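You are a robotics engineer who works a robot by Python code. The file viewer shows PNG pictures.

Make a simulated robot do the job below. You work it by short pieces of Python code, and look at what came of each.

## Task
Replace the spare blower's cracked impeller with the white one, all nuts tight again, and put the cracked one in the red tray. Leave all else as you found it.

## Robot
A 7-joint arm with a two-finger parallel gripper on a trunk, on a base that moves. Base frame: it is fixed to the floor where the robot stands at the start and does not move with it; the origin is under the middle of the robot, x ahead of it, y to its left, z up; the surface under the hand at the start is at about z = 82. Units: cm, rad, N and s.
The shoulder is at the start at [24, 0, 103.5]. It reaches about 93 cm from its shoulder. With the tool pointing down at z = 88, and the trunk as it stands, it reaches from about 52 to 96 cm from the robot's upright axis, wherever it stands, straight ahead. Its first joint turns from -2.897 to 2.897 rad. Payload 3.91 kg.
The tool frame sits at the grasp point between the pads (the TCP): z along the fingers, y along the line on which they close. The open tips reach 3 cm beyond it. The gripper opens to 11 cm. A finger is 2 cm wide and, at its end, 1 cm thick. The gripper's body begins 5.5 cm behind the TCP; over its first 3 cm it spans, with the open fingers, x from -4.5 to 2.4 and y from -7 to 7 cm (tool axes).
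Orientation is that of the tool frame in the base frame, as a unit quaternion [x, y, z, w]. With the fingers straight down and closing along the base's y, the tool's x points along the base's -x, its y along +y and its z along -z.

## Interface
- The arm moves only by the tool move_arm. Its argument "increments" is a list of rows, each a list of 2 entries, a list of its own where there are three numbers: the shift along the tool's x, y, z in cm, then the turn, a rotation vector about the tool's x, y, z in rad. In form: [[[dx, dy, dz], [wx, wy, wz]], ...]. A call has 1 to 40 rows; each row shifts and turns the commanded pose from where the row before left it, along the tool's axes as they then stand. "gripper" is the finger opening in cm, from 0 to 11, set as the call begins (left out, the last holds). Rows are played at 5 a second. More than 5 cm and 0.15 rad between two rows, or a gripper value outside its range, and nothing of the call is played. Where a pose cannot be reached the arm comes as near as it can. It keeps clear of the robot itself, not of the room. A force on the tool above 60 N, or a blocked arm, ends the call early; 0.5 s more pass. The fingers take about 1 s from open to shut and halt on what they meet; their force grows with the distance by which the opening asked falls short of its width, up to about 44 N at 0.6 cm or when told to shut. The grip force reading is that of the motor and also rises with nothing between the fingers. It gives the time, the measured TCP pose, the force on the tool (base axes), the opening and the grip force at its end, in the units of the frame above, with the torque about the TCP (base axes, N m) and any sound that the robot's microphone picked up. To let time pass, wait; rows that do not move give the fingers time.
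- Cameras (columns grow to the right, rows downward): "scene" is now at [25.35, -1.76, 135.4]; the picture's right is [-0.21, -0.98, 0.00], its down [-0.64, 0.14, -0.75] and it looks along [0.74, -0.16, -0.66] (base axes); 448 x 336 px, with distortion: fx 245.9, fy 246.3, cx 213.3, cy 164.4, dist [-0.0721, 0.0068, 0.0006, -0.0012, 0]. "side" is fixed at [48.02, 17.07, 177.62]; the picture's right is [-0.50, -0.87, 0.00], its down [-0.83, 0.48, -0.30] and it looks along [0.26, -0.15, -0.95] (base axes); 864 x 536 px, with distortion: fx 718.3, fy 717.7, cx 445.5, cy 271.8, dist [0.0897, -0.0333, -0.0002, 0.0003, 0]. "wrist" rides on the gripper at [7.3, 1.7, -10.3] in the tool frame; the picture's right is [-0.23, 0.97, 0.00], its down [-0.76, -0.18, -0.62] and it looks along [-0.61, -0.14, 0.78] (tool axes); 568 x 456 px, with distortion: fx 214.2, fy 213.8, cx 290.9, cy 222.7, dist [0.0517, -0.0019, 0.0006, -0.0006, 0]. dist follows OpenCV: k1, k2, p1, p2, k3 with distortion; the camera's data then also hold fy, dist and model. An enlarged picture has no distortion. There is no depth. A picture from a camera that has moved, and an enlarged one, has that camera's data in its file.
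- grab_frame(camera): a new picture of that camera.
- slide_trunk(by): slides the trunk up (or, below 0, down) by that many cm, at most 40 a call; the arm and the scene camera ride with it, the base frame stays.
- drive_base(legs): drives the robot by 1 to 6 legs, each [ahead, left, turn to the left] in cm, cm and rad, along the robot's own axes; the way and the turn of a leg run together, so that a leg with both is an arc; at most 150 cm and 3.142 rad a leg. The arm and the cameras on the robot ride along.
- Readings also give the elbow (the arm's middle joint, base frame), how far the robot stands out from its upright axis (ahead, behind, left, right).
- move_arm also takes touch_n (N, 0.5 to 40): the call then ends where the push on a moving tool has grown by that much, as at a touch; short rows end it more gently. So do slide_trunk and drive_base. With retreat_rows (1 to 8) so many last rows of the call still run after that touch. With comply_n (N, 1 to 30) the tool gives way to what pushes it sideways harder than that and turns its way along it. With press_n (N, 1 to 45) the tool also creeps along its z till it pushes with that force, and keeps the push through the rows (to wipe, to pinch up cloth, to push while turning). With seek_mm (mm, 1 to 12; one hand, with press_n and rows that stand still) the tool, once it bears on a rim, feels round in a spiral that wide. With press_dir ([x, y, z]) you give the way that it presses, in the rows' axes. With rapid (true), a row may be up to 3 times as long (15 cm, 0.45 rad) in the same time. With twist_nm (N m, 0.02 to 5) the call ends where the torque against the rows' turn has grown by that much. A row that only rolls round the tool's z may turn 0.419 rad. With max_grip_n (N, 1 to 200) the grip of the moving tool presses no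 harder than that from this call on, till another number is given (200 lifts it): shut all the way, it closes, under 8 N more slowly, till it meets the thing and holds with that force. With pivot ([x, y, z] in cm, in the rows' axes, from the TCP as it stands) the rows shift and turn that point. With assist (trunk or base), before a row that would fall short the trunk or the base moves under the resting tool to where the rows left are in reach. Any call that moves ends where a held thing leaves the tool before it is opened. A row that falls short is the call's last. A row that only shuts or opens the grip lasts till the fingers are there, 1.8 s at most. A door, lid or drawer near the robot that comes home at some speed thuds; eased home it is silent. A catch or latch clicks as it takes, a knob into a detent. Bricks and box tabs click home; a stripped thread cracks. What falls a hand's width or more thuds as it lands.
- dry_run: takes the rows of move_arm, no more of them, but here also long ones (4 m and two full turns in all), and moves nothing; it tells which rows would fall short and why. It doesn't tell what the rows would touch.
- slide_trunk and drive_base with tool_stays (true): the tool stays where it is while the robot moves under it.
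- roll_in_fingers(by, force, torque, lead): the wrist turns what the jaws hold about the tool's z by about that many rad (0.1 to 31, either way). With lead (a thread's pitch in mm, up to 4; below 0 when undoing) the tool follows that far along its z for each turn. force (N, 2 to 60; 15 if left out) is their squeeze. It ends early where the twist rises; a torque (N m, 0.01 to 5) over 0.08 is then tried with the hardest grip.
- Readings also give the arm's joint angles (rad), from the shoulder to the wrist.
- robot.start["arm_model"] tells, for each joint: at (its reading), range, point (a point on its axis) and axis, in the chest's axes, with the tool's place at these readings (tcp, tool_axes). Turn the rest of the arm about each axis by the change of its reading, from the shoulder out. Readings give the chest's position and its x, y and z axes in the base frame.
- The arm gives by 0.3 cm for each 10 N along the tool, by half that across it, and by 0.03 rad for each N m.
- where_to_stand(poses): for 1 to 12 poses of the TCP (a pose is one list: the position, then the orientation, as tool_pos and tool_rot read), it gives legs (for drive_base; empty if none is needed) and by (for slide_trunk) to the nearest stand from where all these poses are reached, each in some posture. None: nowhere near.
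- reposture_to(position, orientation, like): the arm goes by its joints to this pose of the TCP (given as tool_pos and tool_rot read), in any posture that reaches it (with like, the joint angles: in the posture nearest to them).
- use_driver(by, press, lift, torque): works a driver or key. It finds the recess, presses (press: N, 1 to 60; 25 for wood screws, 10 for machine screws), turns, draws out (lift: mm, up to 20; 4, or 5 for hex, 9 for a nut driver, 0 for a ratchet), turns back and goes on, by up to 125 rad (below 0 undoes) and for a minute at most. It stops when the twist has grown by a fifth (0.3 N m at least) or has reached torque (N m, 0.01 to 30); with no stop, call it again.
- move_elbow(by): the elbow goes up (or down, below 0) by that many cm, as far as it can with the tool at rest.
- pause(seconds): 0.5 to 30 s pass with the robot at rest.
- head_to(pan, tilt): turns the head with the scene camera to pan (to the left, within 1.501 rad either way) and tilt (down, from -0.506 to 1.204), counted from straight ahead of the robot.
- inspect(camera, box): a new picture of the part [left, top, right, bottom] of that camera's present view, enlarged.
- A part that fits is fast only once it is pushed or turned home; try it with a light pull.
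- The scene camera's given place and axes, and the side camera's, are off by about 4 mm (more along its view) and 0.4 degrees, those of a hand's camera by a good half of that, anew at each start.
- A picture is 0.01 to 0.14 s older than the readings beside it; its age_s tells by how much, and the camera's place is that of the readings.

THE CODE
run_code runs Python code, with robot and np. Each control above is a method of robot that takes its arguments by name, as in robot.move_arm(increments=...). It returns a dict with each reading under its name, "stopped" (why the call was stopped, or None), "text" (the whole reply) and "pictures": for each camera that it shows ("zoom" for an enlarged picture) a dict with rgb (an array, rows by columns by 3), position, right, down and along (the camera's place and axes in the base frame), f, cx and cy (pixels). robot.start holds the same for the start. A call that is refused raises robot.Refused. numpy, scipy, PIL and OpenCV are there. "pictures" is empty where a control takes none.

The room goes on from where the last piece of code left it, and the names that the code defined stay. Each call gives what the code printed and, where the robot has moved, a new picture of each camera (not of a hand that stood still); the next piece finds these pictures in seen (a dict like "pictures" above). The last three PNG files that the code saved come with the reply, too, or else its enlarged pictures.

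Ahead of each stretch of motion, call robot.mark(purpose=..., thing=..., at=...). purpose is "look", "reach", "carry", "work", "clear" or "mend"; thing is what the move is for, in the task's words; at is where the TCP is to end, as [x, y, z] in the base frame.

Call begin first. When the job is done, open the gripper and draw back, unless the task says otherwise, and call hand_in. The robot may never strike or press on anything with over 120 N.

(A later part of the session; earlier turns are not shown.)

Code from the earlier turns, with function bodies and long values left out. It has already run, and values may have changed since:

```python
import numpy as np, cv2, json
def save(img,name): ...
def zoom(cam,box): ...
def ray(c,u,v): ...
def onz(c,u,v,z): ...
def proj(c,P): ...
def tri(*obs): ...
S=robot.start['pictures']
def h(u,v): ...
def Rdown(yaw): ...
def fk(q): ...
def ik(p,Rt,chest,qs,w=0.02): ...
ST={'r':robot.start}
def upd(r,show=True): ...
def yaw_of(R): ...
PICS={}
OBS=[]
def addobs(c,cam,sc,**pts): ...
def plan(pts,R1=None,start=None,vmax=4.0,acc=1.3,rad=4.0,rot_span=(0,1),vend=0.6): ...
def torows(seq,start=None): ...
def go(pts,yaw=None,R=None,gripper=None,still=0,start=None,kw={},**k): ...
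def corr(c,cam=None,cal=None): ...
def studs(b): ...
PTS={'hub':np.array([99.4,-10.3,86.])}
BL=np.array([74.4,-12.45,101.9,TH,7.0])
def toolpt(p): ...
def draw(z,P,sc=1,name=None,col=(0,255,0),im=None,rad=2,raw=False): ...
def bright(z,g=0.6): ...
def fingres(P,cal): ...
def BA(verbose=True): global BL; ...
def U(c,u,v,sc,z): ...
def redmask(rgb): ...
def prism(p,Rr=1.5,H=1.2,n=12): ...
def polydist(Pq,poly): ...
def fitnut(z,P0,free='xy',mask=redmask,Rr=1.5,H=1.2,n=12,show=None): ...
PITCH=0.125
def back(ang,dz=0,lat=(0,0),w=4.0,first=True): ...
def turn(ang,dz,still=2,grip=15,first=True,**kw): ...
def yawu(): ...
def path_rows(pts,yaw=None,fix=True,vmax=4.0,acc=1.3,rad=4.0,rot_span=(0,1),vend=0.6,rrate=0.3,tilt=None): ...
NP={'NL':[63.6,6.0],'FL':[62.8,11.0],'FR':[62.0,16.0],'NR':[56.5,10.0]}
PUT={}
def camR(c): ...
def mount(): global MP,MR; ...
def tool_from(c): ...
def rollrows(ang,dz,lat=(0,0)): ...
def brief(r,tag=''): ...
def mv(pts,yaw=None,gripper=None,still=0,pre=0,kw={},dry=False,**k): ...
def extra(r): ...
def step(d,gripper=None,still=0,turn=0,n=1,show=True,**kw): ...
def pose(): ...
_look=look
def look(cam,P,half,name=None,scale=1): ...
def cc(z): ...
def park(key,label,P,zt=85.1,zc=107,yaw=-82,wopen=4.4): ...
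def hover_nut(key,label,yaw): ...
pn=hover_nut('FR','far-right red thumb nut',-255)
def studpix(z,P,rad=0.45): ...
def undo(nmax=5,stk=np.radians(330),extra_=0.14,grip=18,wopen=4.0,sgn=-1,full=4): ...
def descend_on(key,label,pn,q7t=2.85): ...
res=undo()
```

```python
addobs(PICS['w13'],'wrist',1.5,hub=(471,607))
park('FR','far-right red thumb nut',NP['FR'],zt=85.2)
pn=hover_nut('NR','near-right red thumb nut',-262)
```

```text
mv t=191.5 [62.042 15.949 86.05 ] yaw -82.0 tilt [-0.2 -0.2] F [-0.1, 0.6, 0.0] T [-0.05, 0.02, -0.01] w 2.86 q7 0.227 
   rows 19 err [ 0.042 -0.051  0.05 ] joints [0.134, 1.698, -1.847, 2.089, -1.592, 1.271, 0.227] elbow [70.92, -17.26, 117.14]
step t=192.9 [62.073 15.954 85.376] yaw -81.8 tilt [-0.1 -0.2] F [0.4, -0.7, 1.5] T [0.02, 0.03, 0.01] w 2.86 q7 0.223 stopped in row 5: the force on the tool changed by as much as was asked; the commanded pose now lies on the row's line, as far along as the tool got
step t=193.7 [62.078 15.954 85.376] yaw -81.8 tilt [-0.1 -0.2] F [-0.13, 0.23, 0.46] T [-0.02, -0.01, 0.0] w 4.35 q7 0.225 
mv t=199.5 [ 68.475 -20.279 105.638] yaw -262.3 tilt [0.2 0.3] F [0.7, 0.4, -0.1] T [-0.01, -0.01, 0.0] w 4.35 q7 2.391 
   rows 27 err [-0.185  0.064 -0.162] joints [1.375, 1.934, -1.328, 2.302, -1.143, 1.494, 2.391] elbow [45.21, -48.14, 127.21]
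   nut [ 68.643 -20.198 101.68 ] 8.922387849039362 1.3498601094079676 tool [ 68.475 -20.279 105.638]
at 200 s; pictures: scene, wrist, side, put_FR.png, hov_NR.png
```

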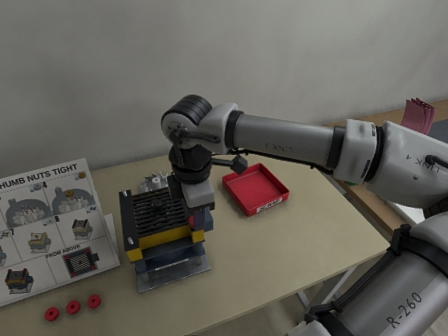

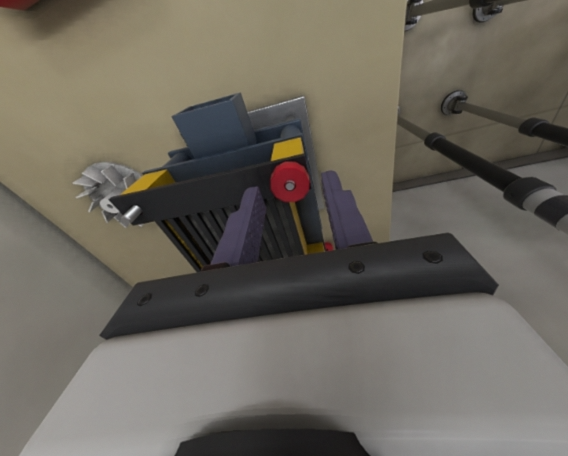

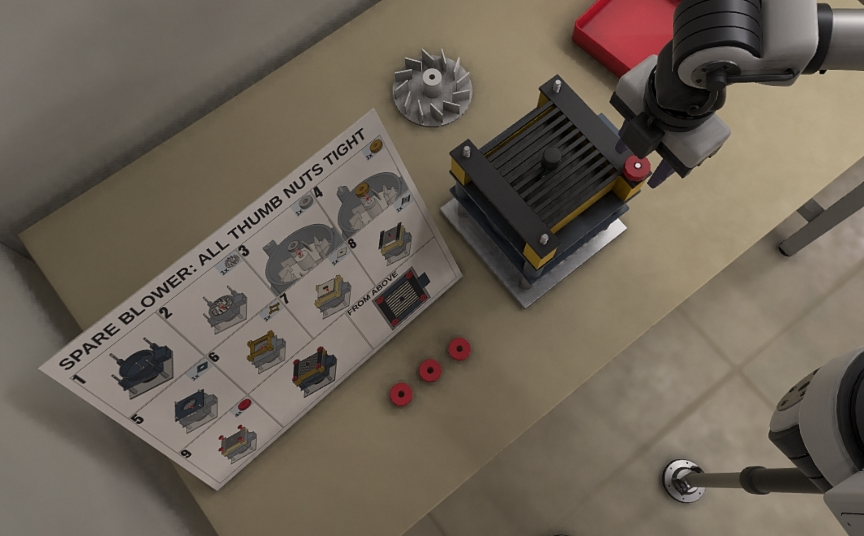

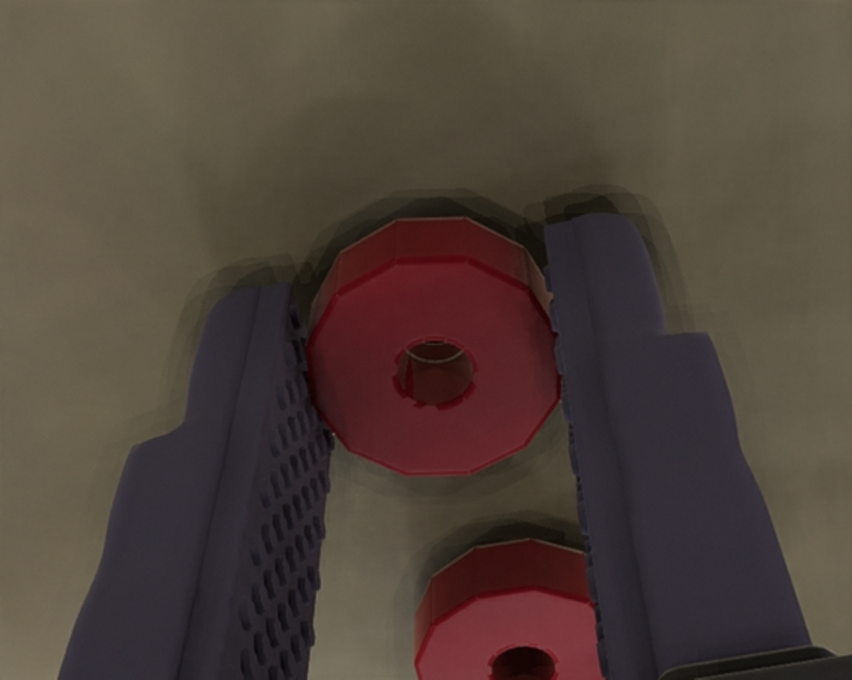

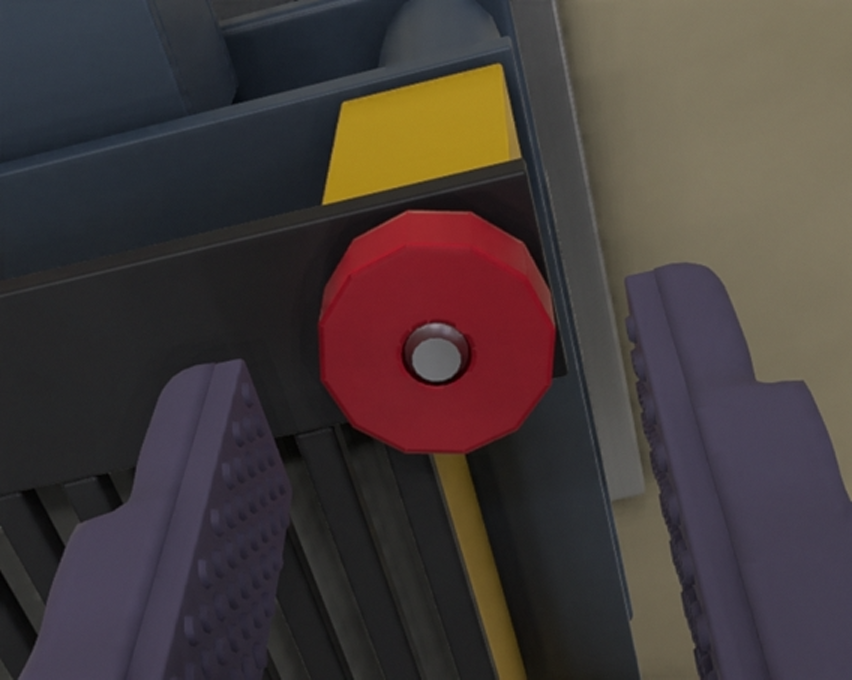

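```python
descend_on('NR','near-right red thumb nut',pn)
res=undo();print(res)
w=look('wrist',PTS['NR'],70,'w14',1.5)
w=look('wrist',[74.5,-12.4,101.5],47,'w14b',1.5)
d=look('side',[74.5,-12.4,101.5],72,'d14')
```

```text
stud [ 68.615 -20.313 101.93 ] dia 0.5454424836915838 nut [ 68.643 -20.198]
mv t=200.8 [ 68.541 -20.511 103.654] yaw -288.6 tilt [ 0.1 -0.3] F [-0.7, 0.5, 0.2] T [0.02, -0.01, 0.01] w 4.35 q7 2.862 
   rows 4 err [-0.075 -0.199 -0.006] joints [1.367, 1.92, -1.384, 2.32, -1.194, 1.468, 2.862] elbow [45.56, -48.38, 126.47]
offset [0.054 0.155] 0.5384242999479142 by nut [0.169 0.264]
step t=201.5 [ 68.512 -20.391 103.609] yaw -288.6 tilt [ 0.1 -0.2] F [0.1, -0.5, -0.3] T [-0.03, 0.02, 0.01] w 3.47 q7 2.868 
 TURN t=205.9 [ 68.571 -20.351 103.742] yaw 41.6 tilt [-0.1  0.1] F [-1.25, 0.39, -6.11] T [0.01, -0.01, 0.02] w 2.71 q7 -2.817 
 back t=210.6 [ 68.538 -20.364 103.772] yaw -288.7 tilt [ 0.1 -0.2] F [0.0, -0.7, -0.1] T [-0.02, -0.01, 0.0] w 4.0 q7 2.848 
 TURN t=215.6 [ 68.577 -20.385 103.902] yaw 41.7 tilt [-0.1 -0.2] F [-1.97, -2.62, -4.2] T [-0.04, 0.02, -0.07] w 2.91 q7 -2.808 
 back t=220.3 [ 68.482 -20.404 103.961] yaw -288.7 tilt [-0.1 -0.1] F [0.3, 0.2, 0.0] T [0.0, -0.01, 0.0] w 3.96 q7 2.862 
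 TURN t=225.1 [ 68.631 -20.346 103.967] yaw 41.6 tilt [ 0.1 -0.2] F [-1.33, 0.84, -4.06] T [0.01, -0.01, 0.03] w 2.87 q7 -2.813 
 back t=229.5 [ 68.667 -20.313 104.169] yaw -288.7 tilt [-0.1 -0.2] F [-0.3, -0.2, 0.0] T [0.0, 0.02, 0.01] w 3.99 q7 2.847 
 TURN t=234.3 [ 68.521 -20.234 104.501] yaw 41.8 tilt [ 0.2 -0.2] F [-0.58, -0.08, -0.12] T [0.01, 0.03, -0.01] w 2.74 q7 -2.806 
free after 4
free
at 234 s; pictures: scene, wrist, side, w14.png, w14b.png, d14.png
```

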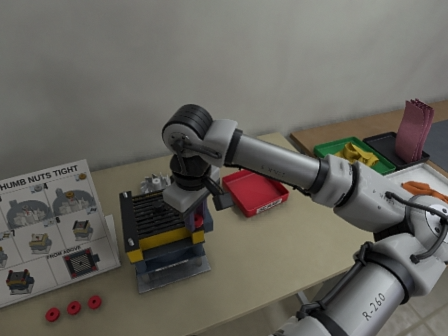

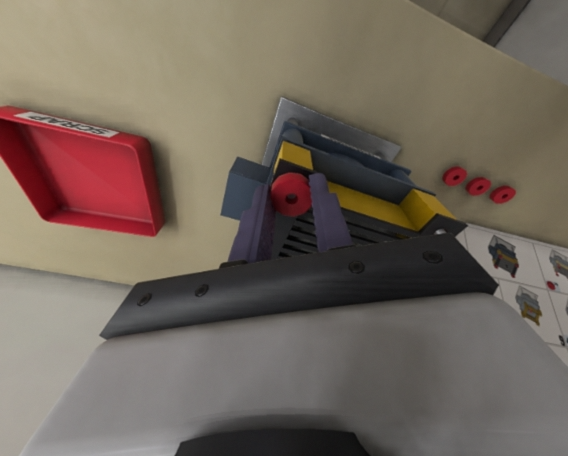

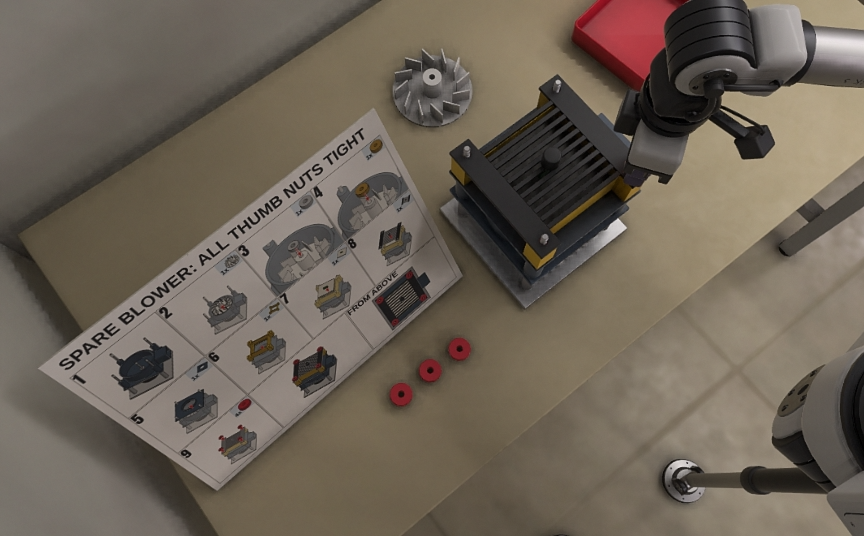

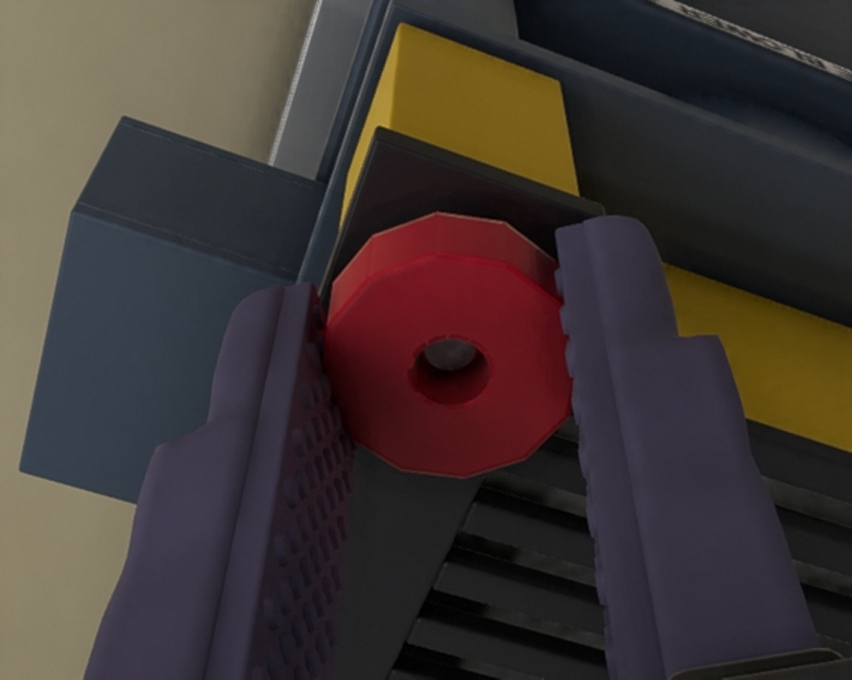

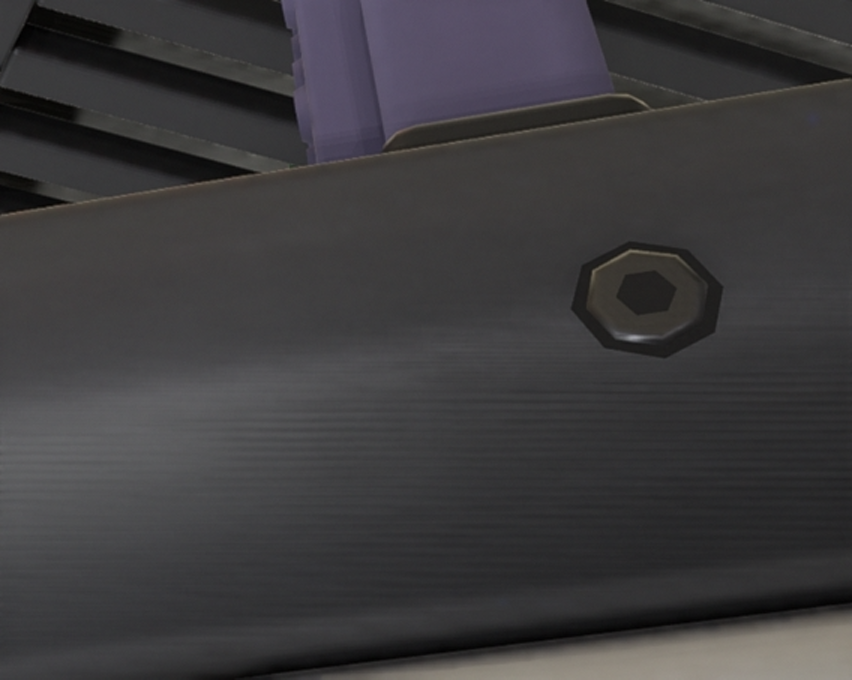

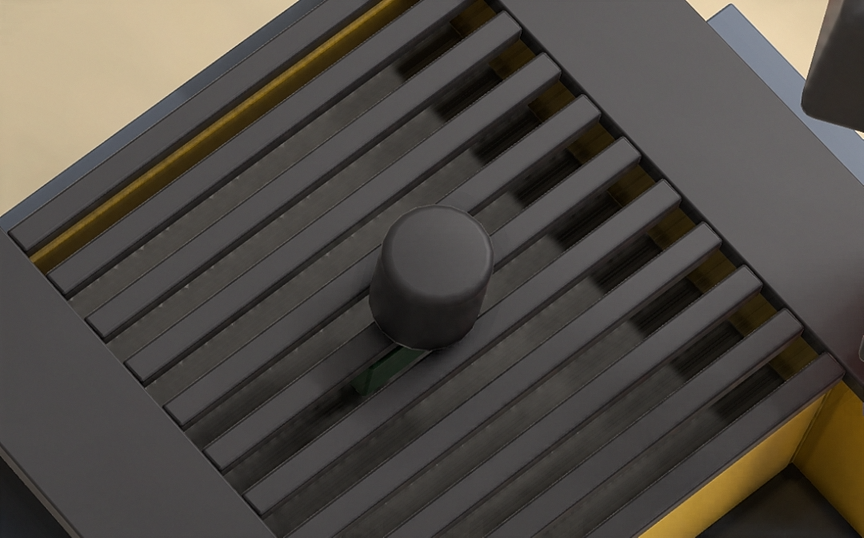

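```python
park('NR','near-right red thumb nut',NP['NR'],zt=85.2)
BA(1)
K=np.array([BL[0],BL[1],102.45])
robot.mark(purpose='reach',thing='grille knob',at=[K[0],K[1],103.8])
p=pose()[0]
mv([[p[0],p[1],109],[K[0],K[1],110],[K[0],K[1],107]],yaw=-82,rad=[7,3],gripper=4.0)
w=look('wrist',K,47,'g1',1.5)
w=look('wrist',K,200,'g1b',2)
cs=corr(S['side'],'side')
for n,uv in dict(e1=(425,520),e2=(545,413),e3=(215,535),e4=(20,237),s1=(217,490),s2=(463,277),e5=(860,160)).items():print(n,onz(cs,*uv,82))
```

```text
mv t=238.7 [56.688 10.032 85.828] yaw -82.0 tilt [-0.4 -0.1] F [0.6, -0.4, 0.2] T [-0.02, -0.01, 0.02] w 2.74 q7 0.38 
   rows 20 err [ 0.188  0.032 -0.172] joints [0.23, 1.749, -1.901, 2.337, -1.662, 1.208, 0.38] elbow [70.59, -20.77, 119.46]
step t=240.2 [56.572  9.887 85.261] yaw -81.9 tilt [-0.5 -0.1] F [0.8, -1.0, 0.5] T [-0.01, -0.01, 0.02] w 2.74 q7 0.384 stopped in row 5: the force on the tool changed by as much as was asked; the commanded pose now lies on the row's line, as far along as the tool got
step t=241.0 [56.655  9.865 85.314] yaw -82.5 tilt [-0.5 -0.1] F [-0.16, -0.06, 0.23] T [-0.01, -0.01, 0.04] w 4.43 q7 0.394 
cost 68.86012087840668 blower [ 74.558 -12.343 101.904] 8.295682510870733 7.014242425034728 sd [0.008 0.009 0.068 0.001 0.007]
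side [ 0.108  0.098 -0.535] [ 0.138 -0.171  0.048] sd [0.217 0.204 0.207]
scene [-0.199  0.193  0.064] [ 0.152 -0.144 -0.206] sd [0.138 0.149 0.122]
wrist [-0.078 -0.082 -0.564] [ 0.231 -0.111  0.17 ] sd [0.018 0.042 0.059]
FL [ 80.487  -4.39  101.904]
NL [ 66.606  -6.414 101.904]
NR [ 68.63  -20.296 101.904]
FR [ 82.511 -18.272 101.904]
fg [0.964 0.074 3.004]
hub [ 99.918 -10.345  85.772]
mv t=244.6 [ 74.499 -12.368 106.911] yaw -81.8 tilt [0.1 0. ] F [-1.0, 0.3, 0.1] T [0.01, 0.01, -0.02] w 4.03 q7 -0.569 
   rows 16 err [-0.059 -0.025 -0.089] joints [1.007, 1.805, -1.309, 2.103, -1.237, 1.67, -0.569] elbow [56.44, -43.57, 122.88]
e1 [47.046 20.821 82.   ]
e2 [50.642  0.69  82.   ]
e3 [58.7   44.081 82.   ]
e4 [108.023  50.981  82.   ]
s1 [63.427 41.74  82.   ]
s2 [72.158  0.551 82.   ]
e5 [ 58.913 -57.442  82.   ]
at 245 s; pictures: scene, wrist, side, put_NR.png, g1.png, g1b.png
```

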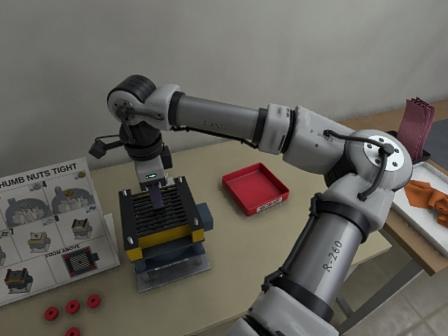

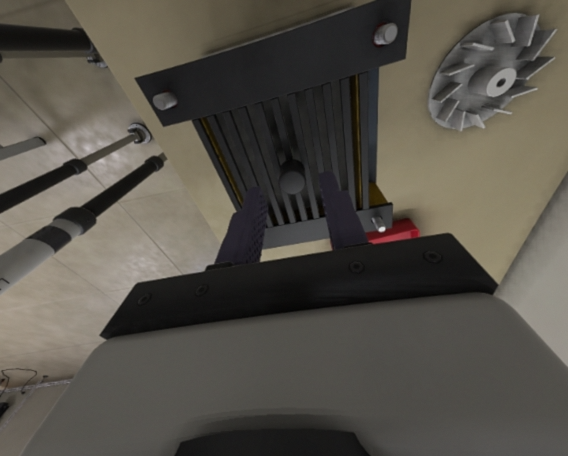

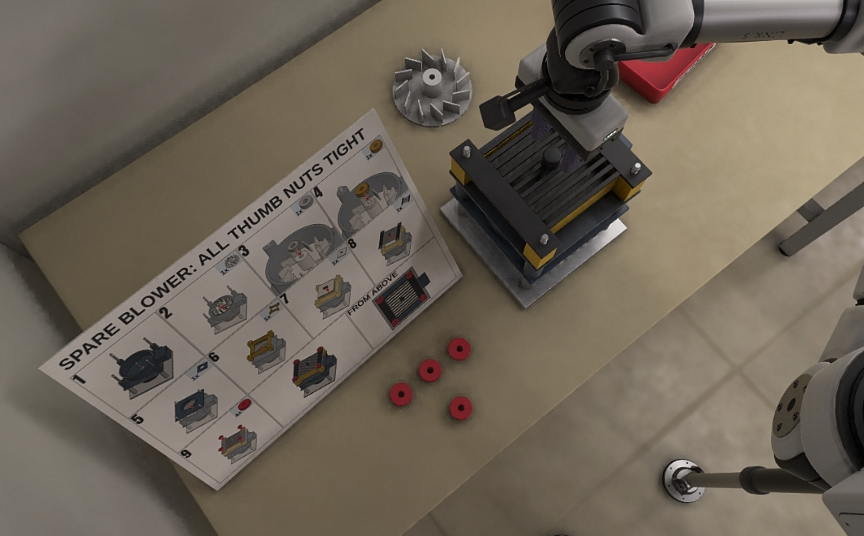

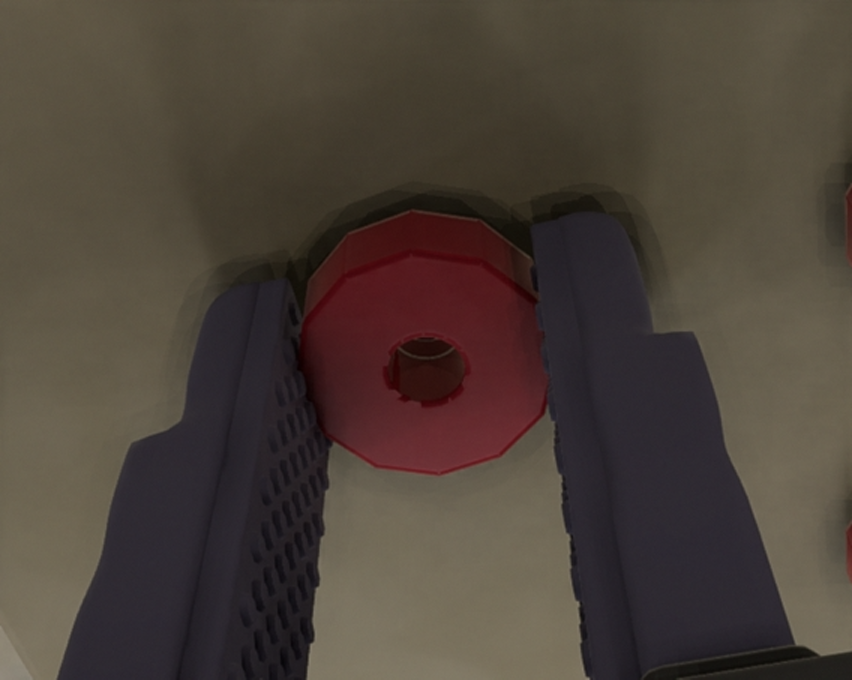

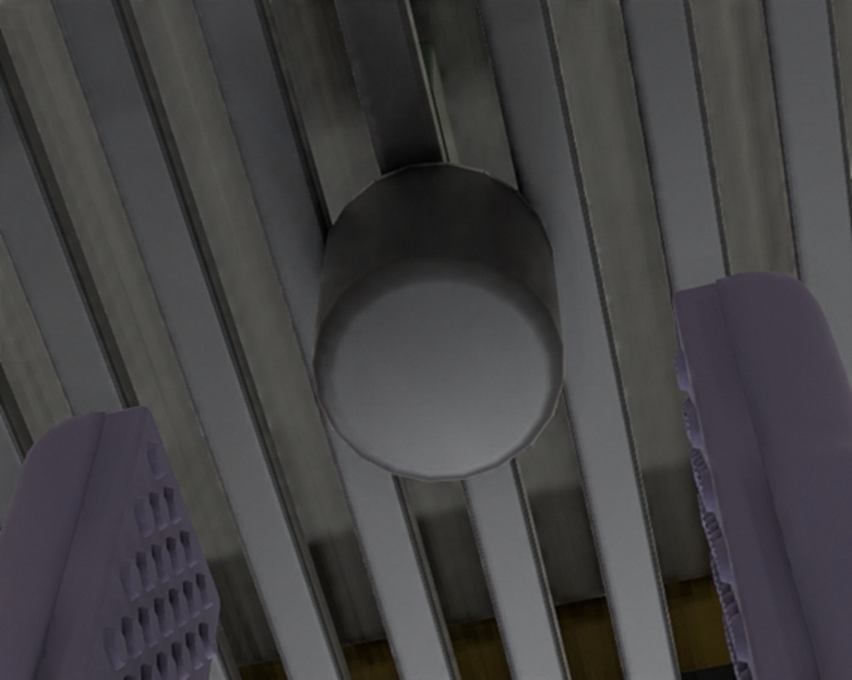

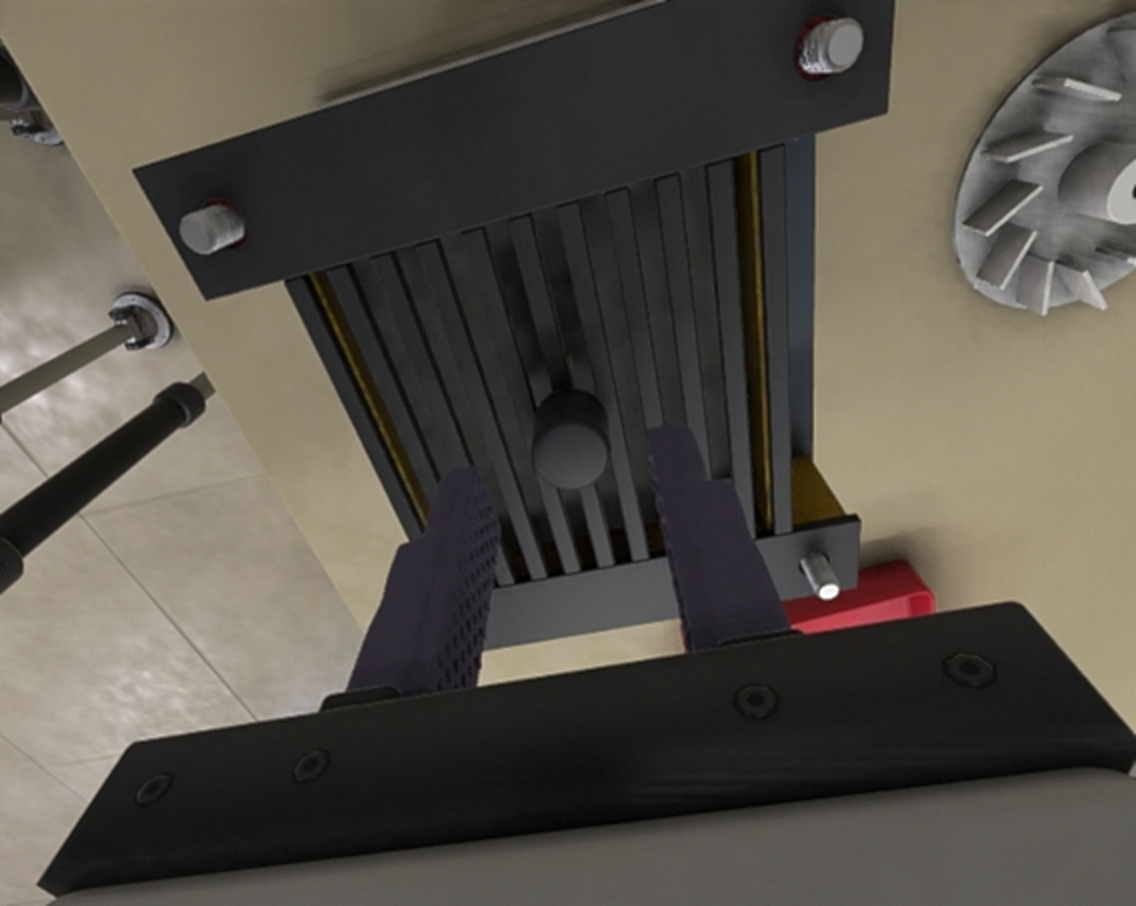

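```python
print(U(cc(PICS['g1']),439,369,1.5,102.35),U(cc(PICS['g1']),439,369,1.5,102.45), 'dia',np.linalg.norm(U(cc(PICS['g1']),314,365,1.5,102.3)-U(cc(PICS['g1']),564,365,1.5,102.3)))
addobs(PICS['g1b'],'wrist',2,NL=(198,233),FL=(845,45),FR=(828,591))
K=np.array([74.55,-12.36,102.45])
mv([[K[0],K[1],103.8]],vmax=1.2)
step([0,0,0],gripper=0,max_grip_n=40,still=2)
REF={}
def refpics(tag,pts,half=47):
    for k,P in pts.items():
        z=look('wrist',P,half,tag+'_'+k,1.5)
    REF[tag]=(pose(),yawu())
refpics('gr',{'NL':PTS['NL']-[0,0,1],'FL':PTS['FL']-[0,0,1]})
r=step([0,0,2.2],n=5,touch_n=8,still=2)
w=look('wrist',PTS['NL']+[0,0,.5],47,'g2_NL',1.5);w=look('wrist',PTS['FL']+[0,0,.5],47,'g2_FL',1.5)
```

```text
[ 74.59  -12.405 102.35 ] [ 74.593 -12.353 102.45 ] dia 2.175037376165325
mv t=245.6 [ 74.542 -12.14  103.871] yaw -82.0 tilt [ 0.1 -0.1] F [0.3, -0.7, -0.4] T [0.05, 0.05, -0.01] w 4.03 q7 -0.555 
   rows 3 err [-0.008  0.22   0.071] joints [1.002, 1.772, -1.37, 2.131, -1.297, 1.63, -0.555] elbow [56.88, -43.81, 121.21]
step t=247.0 [ 74.556 -12.123 103.885] yaw -82.0 tilt [ 0.1 -0.1] F [0.04, -0.07, 0.15] T [-0.02, -0.05, 0.0] w 2.03 q7 -0.555 
step t=248.6 [ 74.484 -12.102 106.124] yaw -81.8 tilt [ 0.2 -0. ] F [0.19, 0.06, -0.7] T [0.0, 0.0, 0.04] w 2.03 q7 -0.564
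at 249 s; pictures: scene, wrist, side, gr_FL.png, g2_NL.png, g2_FL.png
```

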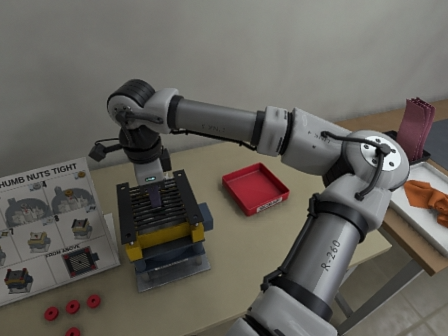

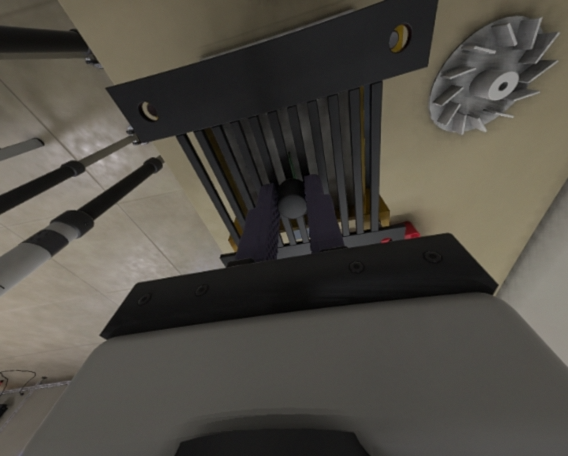

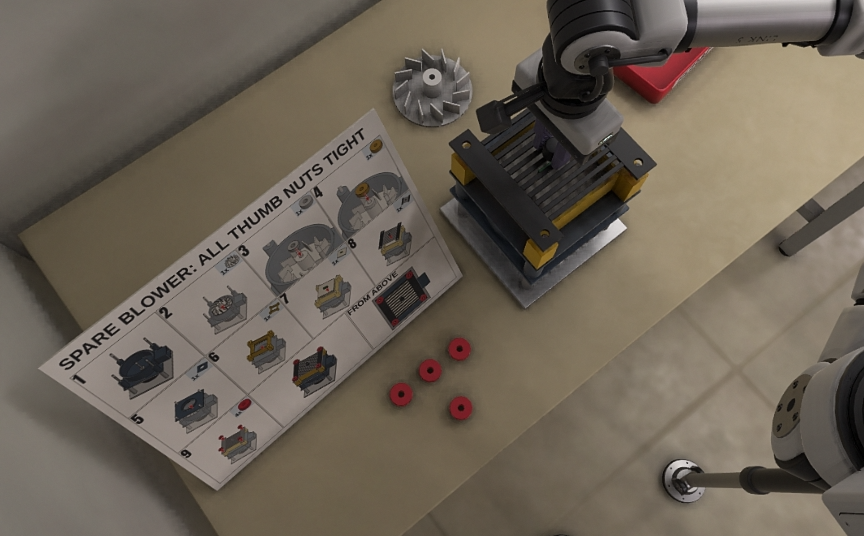

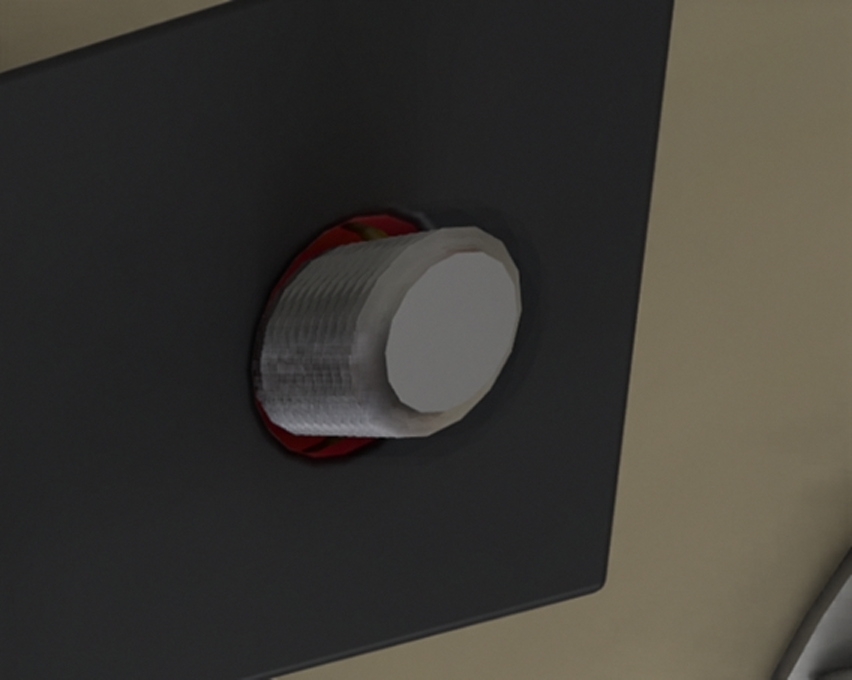

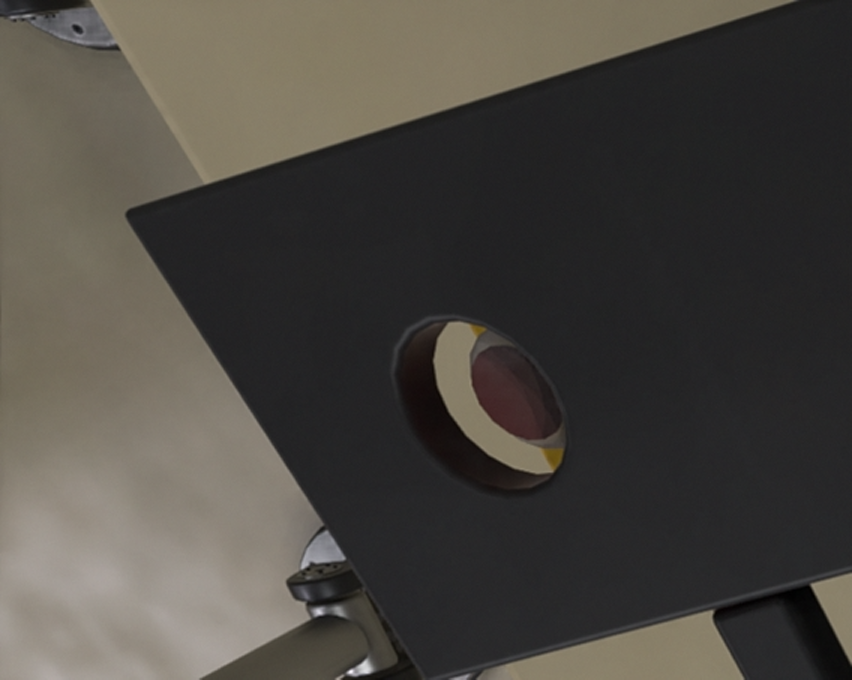

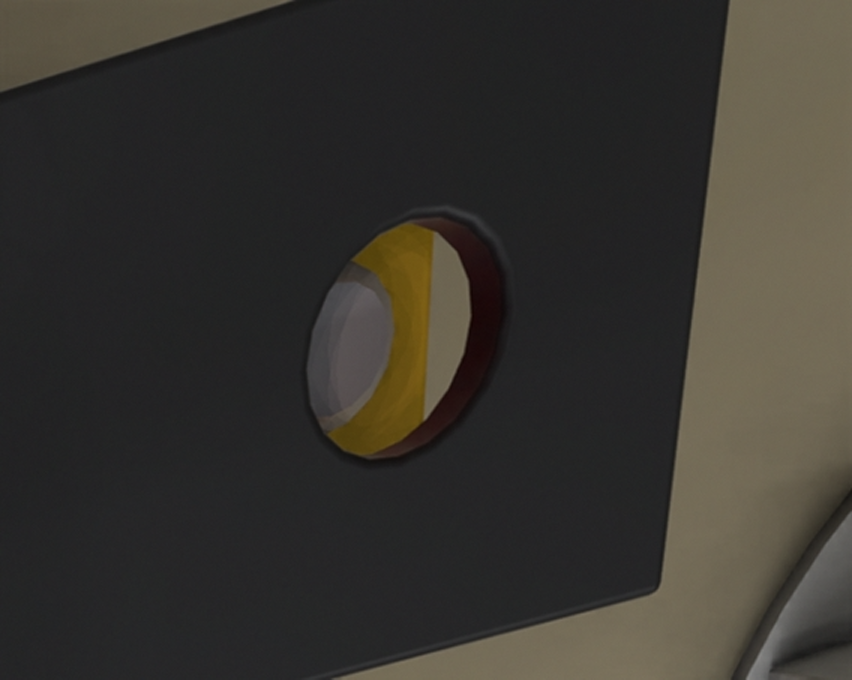

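```python
GP=[55.6,29.2]
robot.mark(purpose='carry',thing='grille',at=GP+[85.8])
p=pose()[0]
path=[[p[0],p[1],107.5],[GP[0],GP[1],107.5],[GP[0],GP[1],86.8]]
mv(path,dry=True)
for P in ([60,18,107.5],[55.6,29.2,86]):
    q,e=ik(np.array(P),Rdown(np.radians(-82)),np.array(ST['r']['chest position']),np.array([0.134,1.698,-1.847,2.089,-1.592,1.271,0.227]));print(q,e,fk(q)[2][3]+ST['r']['chest position'])
mv(path,rad=[1,9],vmax=3.5)
r=step([0,0,-1.6],n=7,touch_n=3)
w=look('wrist',toolpt([3,0,3]),200,'g3',2)
d=look('side',[74.5,-12.4,99],100,'d15')
```

```text
19 every row is in reach
[ 0.137  1.938 -1.401  2.012 -1.168  1.56   0.194] 1.10100397025442e-05 [ 68.735 -17.089 126.994]
[-0.267  1.647 -1.812  1.808 -1.552  1.319  0.352] 9.866759876599504e-06 [ 68.966  -3.21  115.42 ]
mv t=253.2 [55.747 29.333 86.61 ] yaw -81.9 tilt [ 0.1 -0. ] F [-1.1, -0.5, -0.9] T [0.01, 0.01, 0.0] w 2.03 q7 0.346 
   rows 21 err [ 0.147  0.133 -0.19 ] joints [-0.264, 1.66, -1.806, 1.81, -1.541, 1.323, 0.346] elbow [68.82, -3.15, 115.78]
step t=254.9 [55.653 29.18  85.86 ] yaw -81.9 tilt [0.1 0.1] F [-1.2, 0.4, 0.9] T [-0.11, 0.07, 0.05] w 2.03 q7 0.349 stopped in row 6: the force on the tool changed by as much as was asked; the commanded pose now lies on the row's line, as far along as the tool got
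at 255 s; pictures: scene, wrist, side, g3.png, d15.png
```

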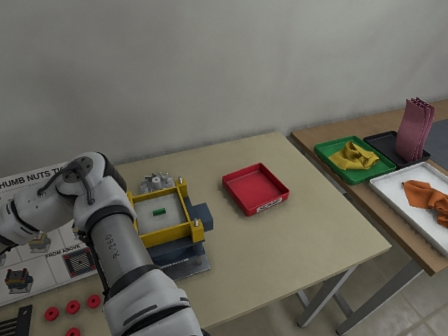

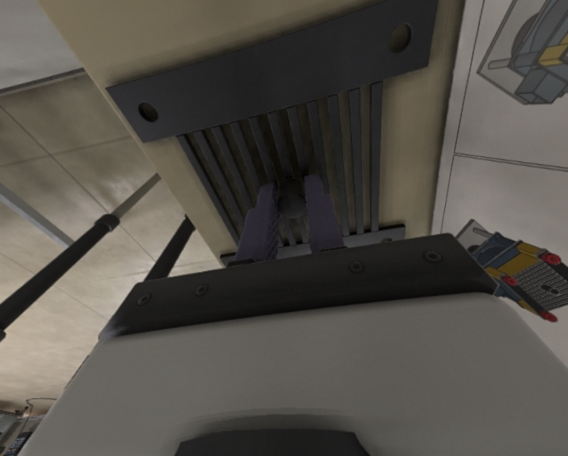

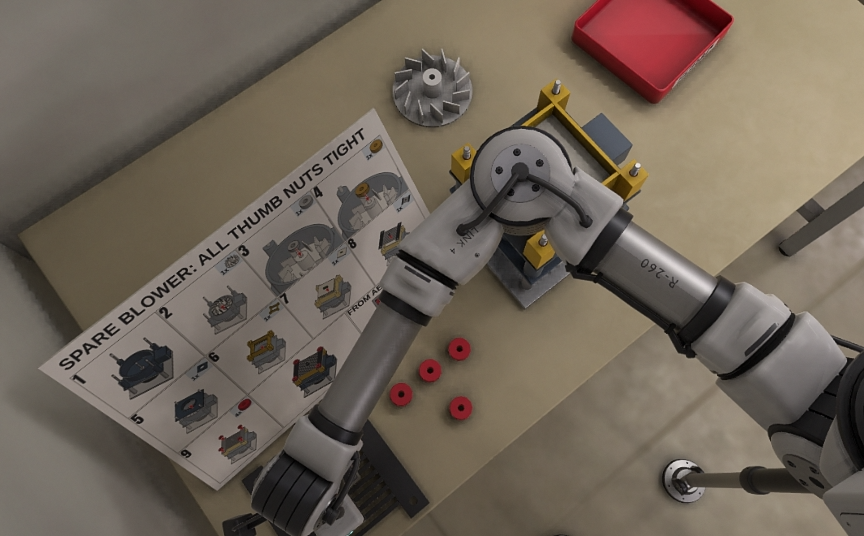

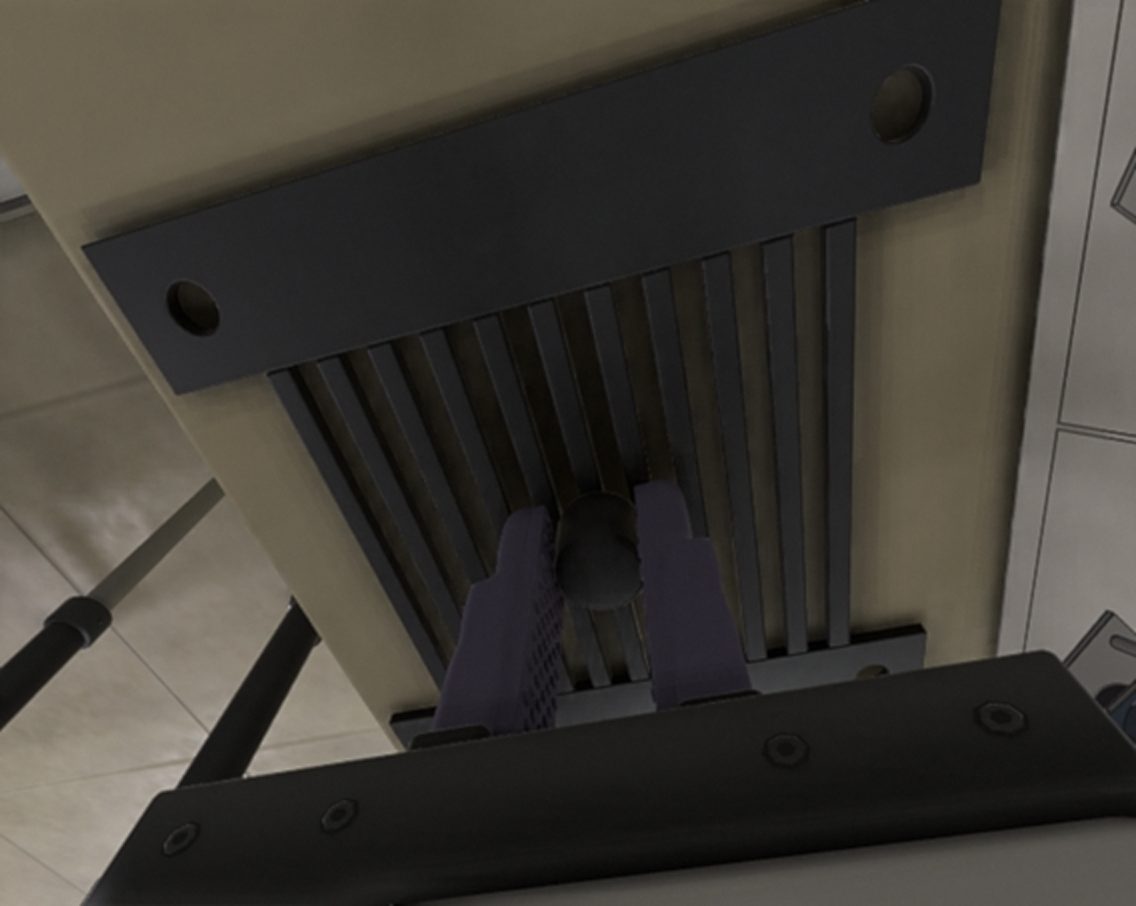

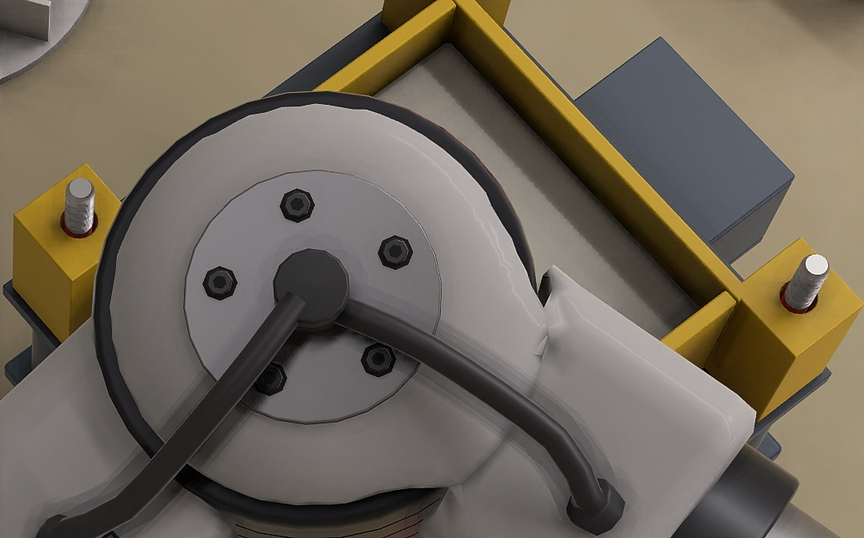

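```python
PUT['grille']=(pose()[0].copy(),yawu())
s=look('scene',[74.5,-12.4,99],52,'s16',2)
cd=corr(PICS['d15'])
ZT=100.0
def bl(P):
    d=np.array(P)-np.r_[BL[:2],0];c,s_=np.cos(BL[3]),np.sin(BL[3]);return np.array([c*d[0]+s_*d[1],-s_*d[0]+c*d[1],d[2]])
def fb(u,v,z):
    c,s_=np.cos(BL[3]),np.sin(BL[3]);return np.array([BL[0]+c*u-s_*v,BL[1]+s_*u+c*v,z])
for n,uv in dict(NRblk1=(803,238),NRblk2=(795,357),NRblk3=(738,298),FLb1=(86,164),FLb2=(13,215),wall_in=(455,9),wall_in2=(722,291),wall_out=(505,29),wall_out2=(620,160)).items():print(n,bl(onz(cd,*uv,ZT)))
for z in (97,97.5,98,98.5):print(z,bl(onz(cd,447,43,z)))
```

```text
NRblk1 [ -5.783  -8.282 100.   ]
NRblk2 [ -8.275  -5.685 100.   ]
NRblk3 [ -6.013  -5.657 100.   ]
FLb1 [  8.228   5.782 100.   ]
FLb2 [  8.26    8.344 100.   ]
wall_in [  5.554  -5.431 100.   ]
wall_in2 [ -5.586  -5.455 100.   ]
wall_out [  4.199  -6.118 100.   ]
wall_out2 [ -0.874  -5.924 100.   ]
97 [ 5.919 -5.99  97.   ]
97.5 [ 5.745 -5.75  97.5  ]
98 [ 5.571 -5.51  98.   ]
98.5 [ 5.397 -5.269 98.5  ]
at 255 s; pictures: s16.png
```

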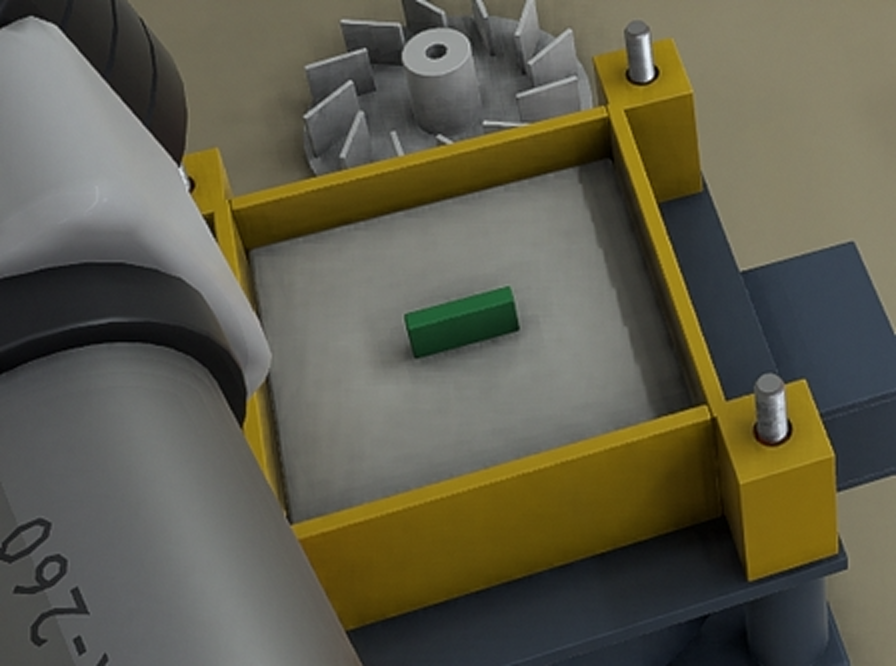

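```python
robot.mark(purpose='clear',thing='grille',at=GP+[92])
step([0,0,0],gripper=3.4)
W=fb(5.72,0,101.4)
robot.mark(purpose='reach',thing='yellow filter frame',at=list(W))
p=pose()[0]
mv([[p[0],p[1],109],[W[0],W[1],109],[W[0],W[1],105]],yaw=-81.7,rad=[8,3])
w=look('wrist',fb(5.7,2,99.5),110,'f1',2)
d=look('side',[74.5,-12.4,99],110,'d17')
z6=zoom('side',[240,322,292,374]);save(z6['rgb'],'p6.png')
```

```text
step t=255.6 [55.648 29.18  85.85 ] yaw -81.9 tilt [0.1 0.1] F [0.0, -0.01, 0.17] T [0.02, 0.0, 0.01] w 3.44 q7 0.349 
mv t=260.2 [ 80.275 -11.532 105.041] yaw -81.8 tilt [0.  0.1] F [0.9, -0.3, 0.2] T [-0.01, -0.02, 0.02] w 3.44 q7 -0.644 
   rows 21 err [ 0.057 -0.014  0.041] joints [0.888, 1.74, -1.372, 1.925, -1.342, 1.695, -0.644] elbow [59.92, -41.22, 120.38]
at 260 s; pictures: scene, wrist, side, f1.png, d17.png, p6.png
```

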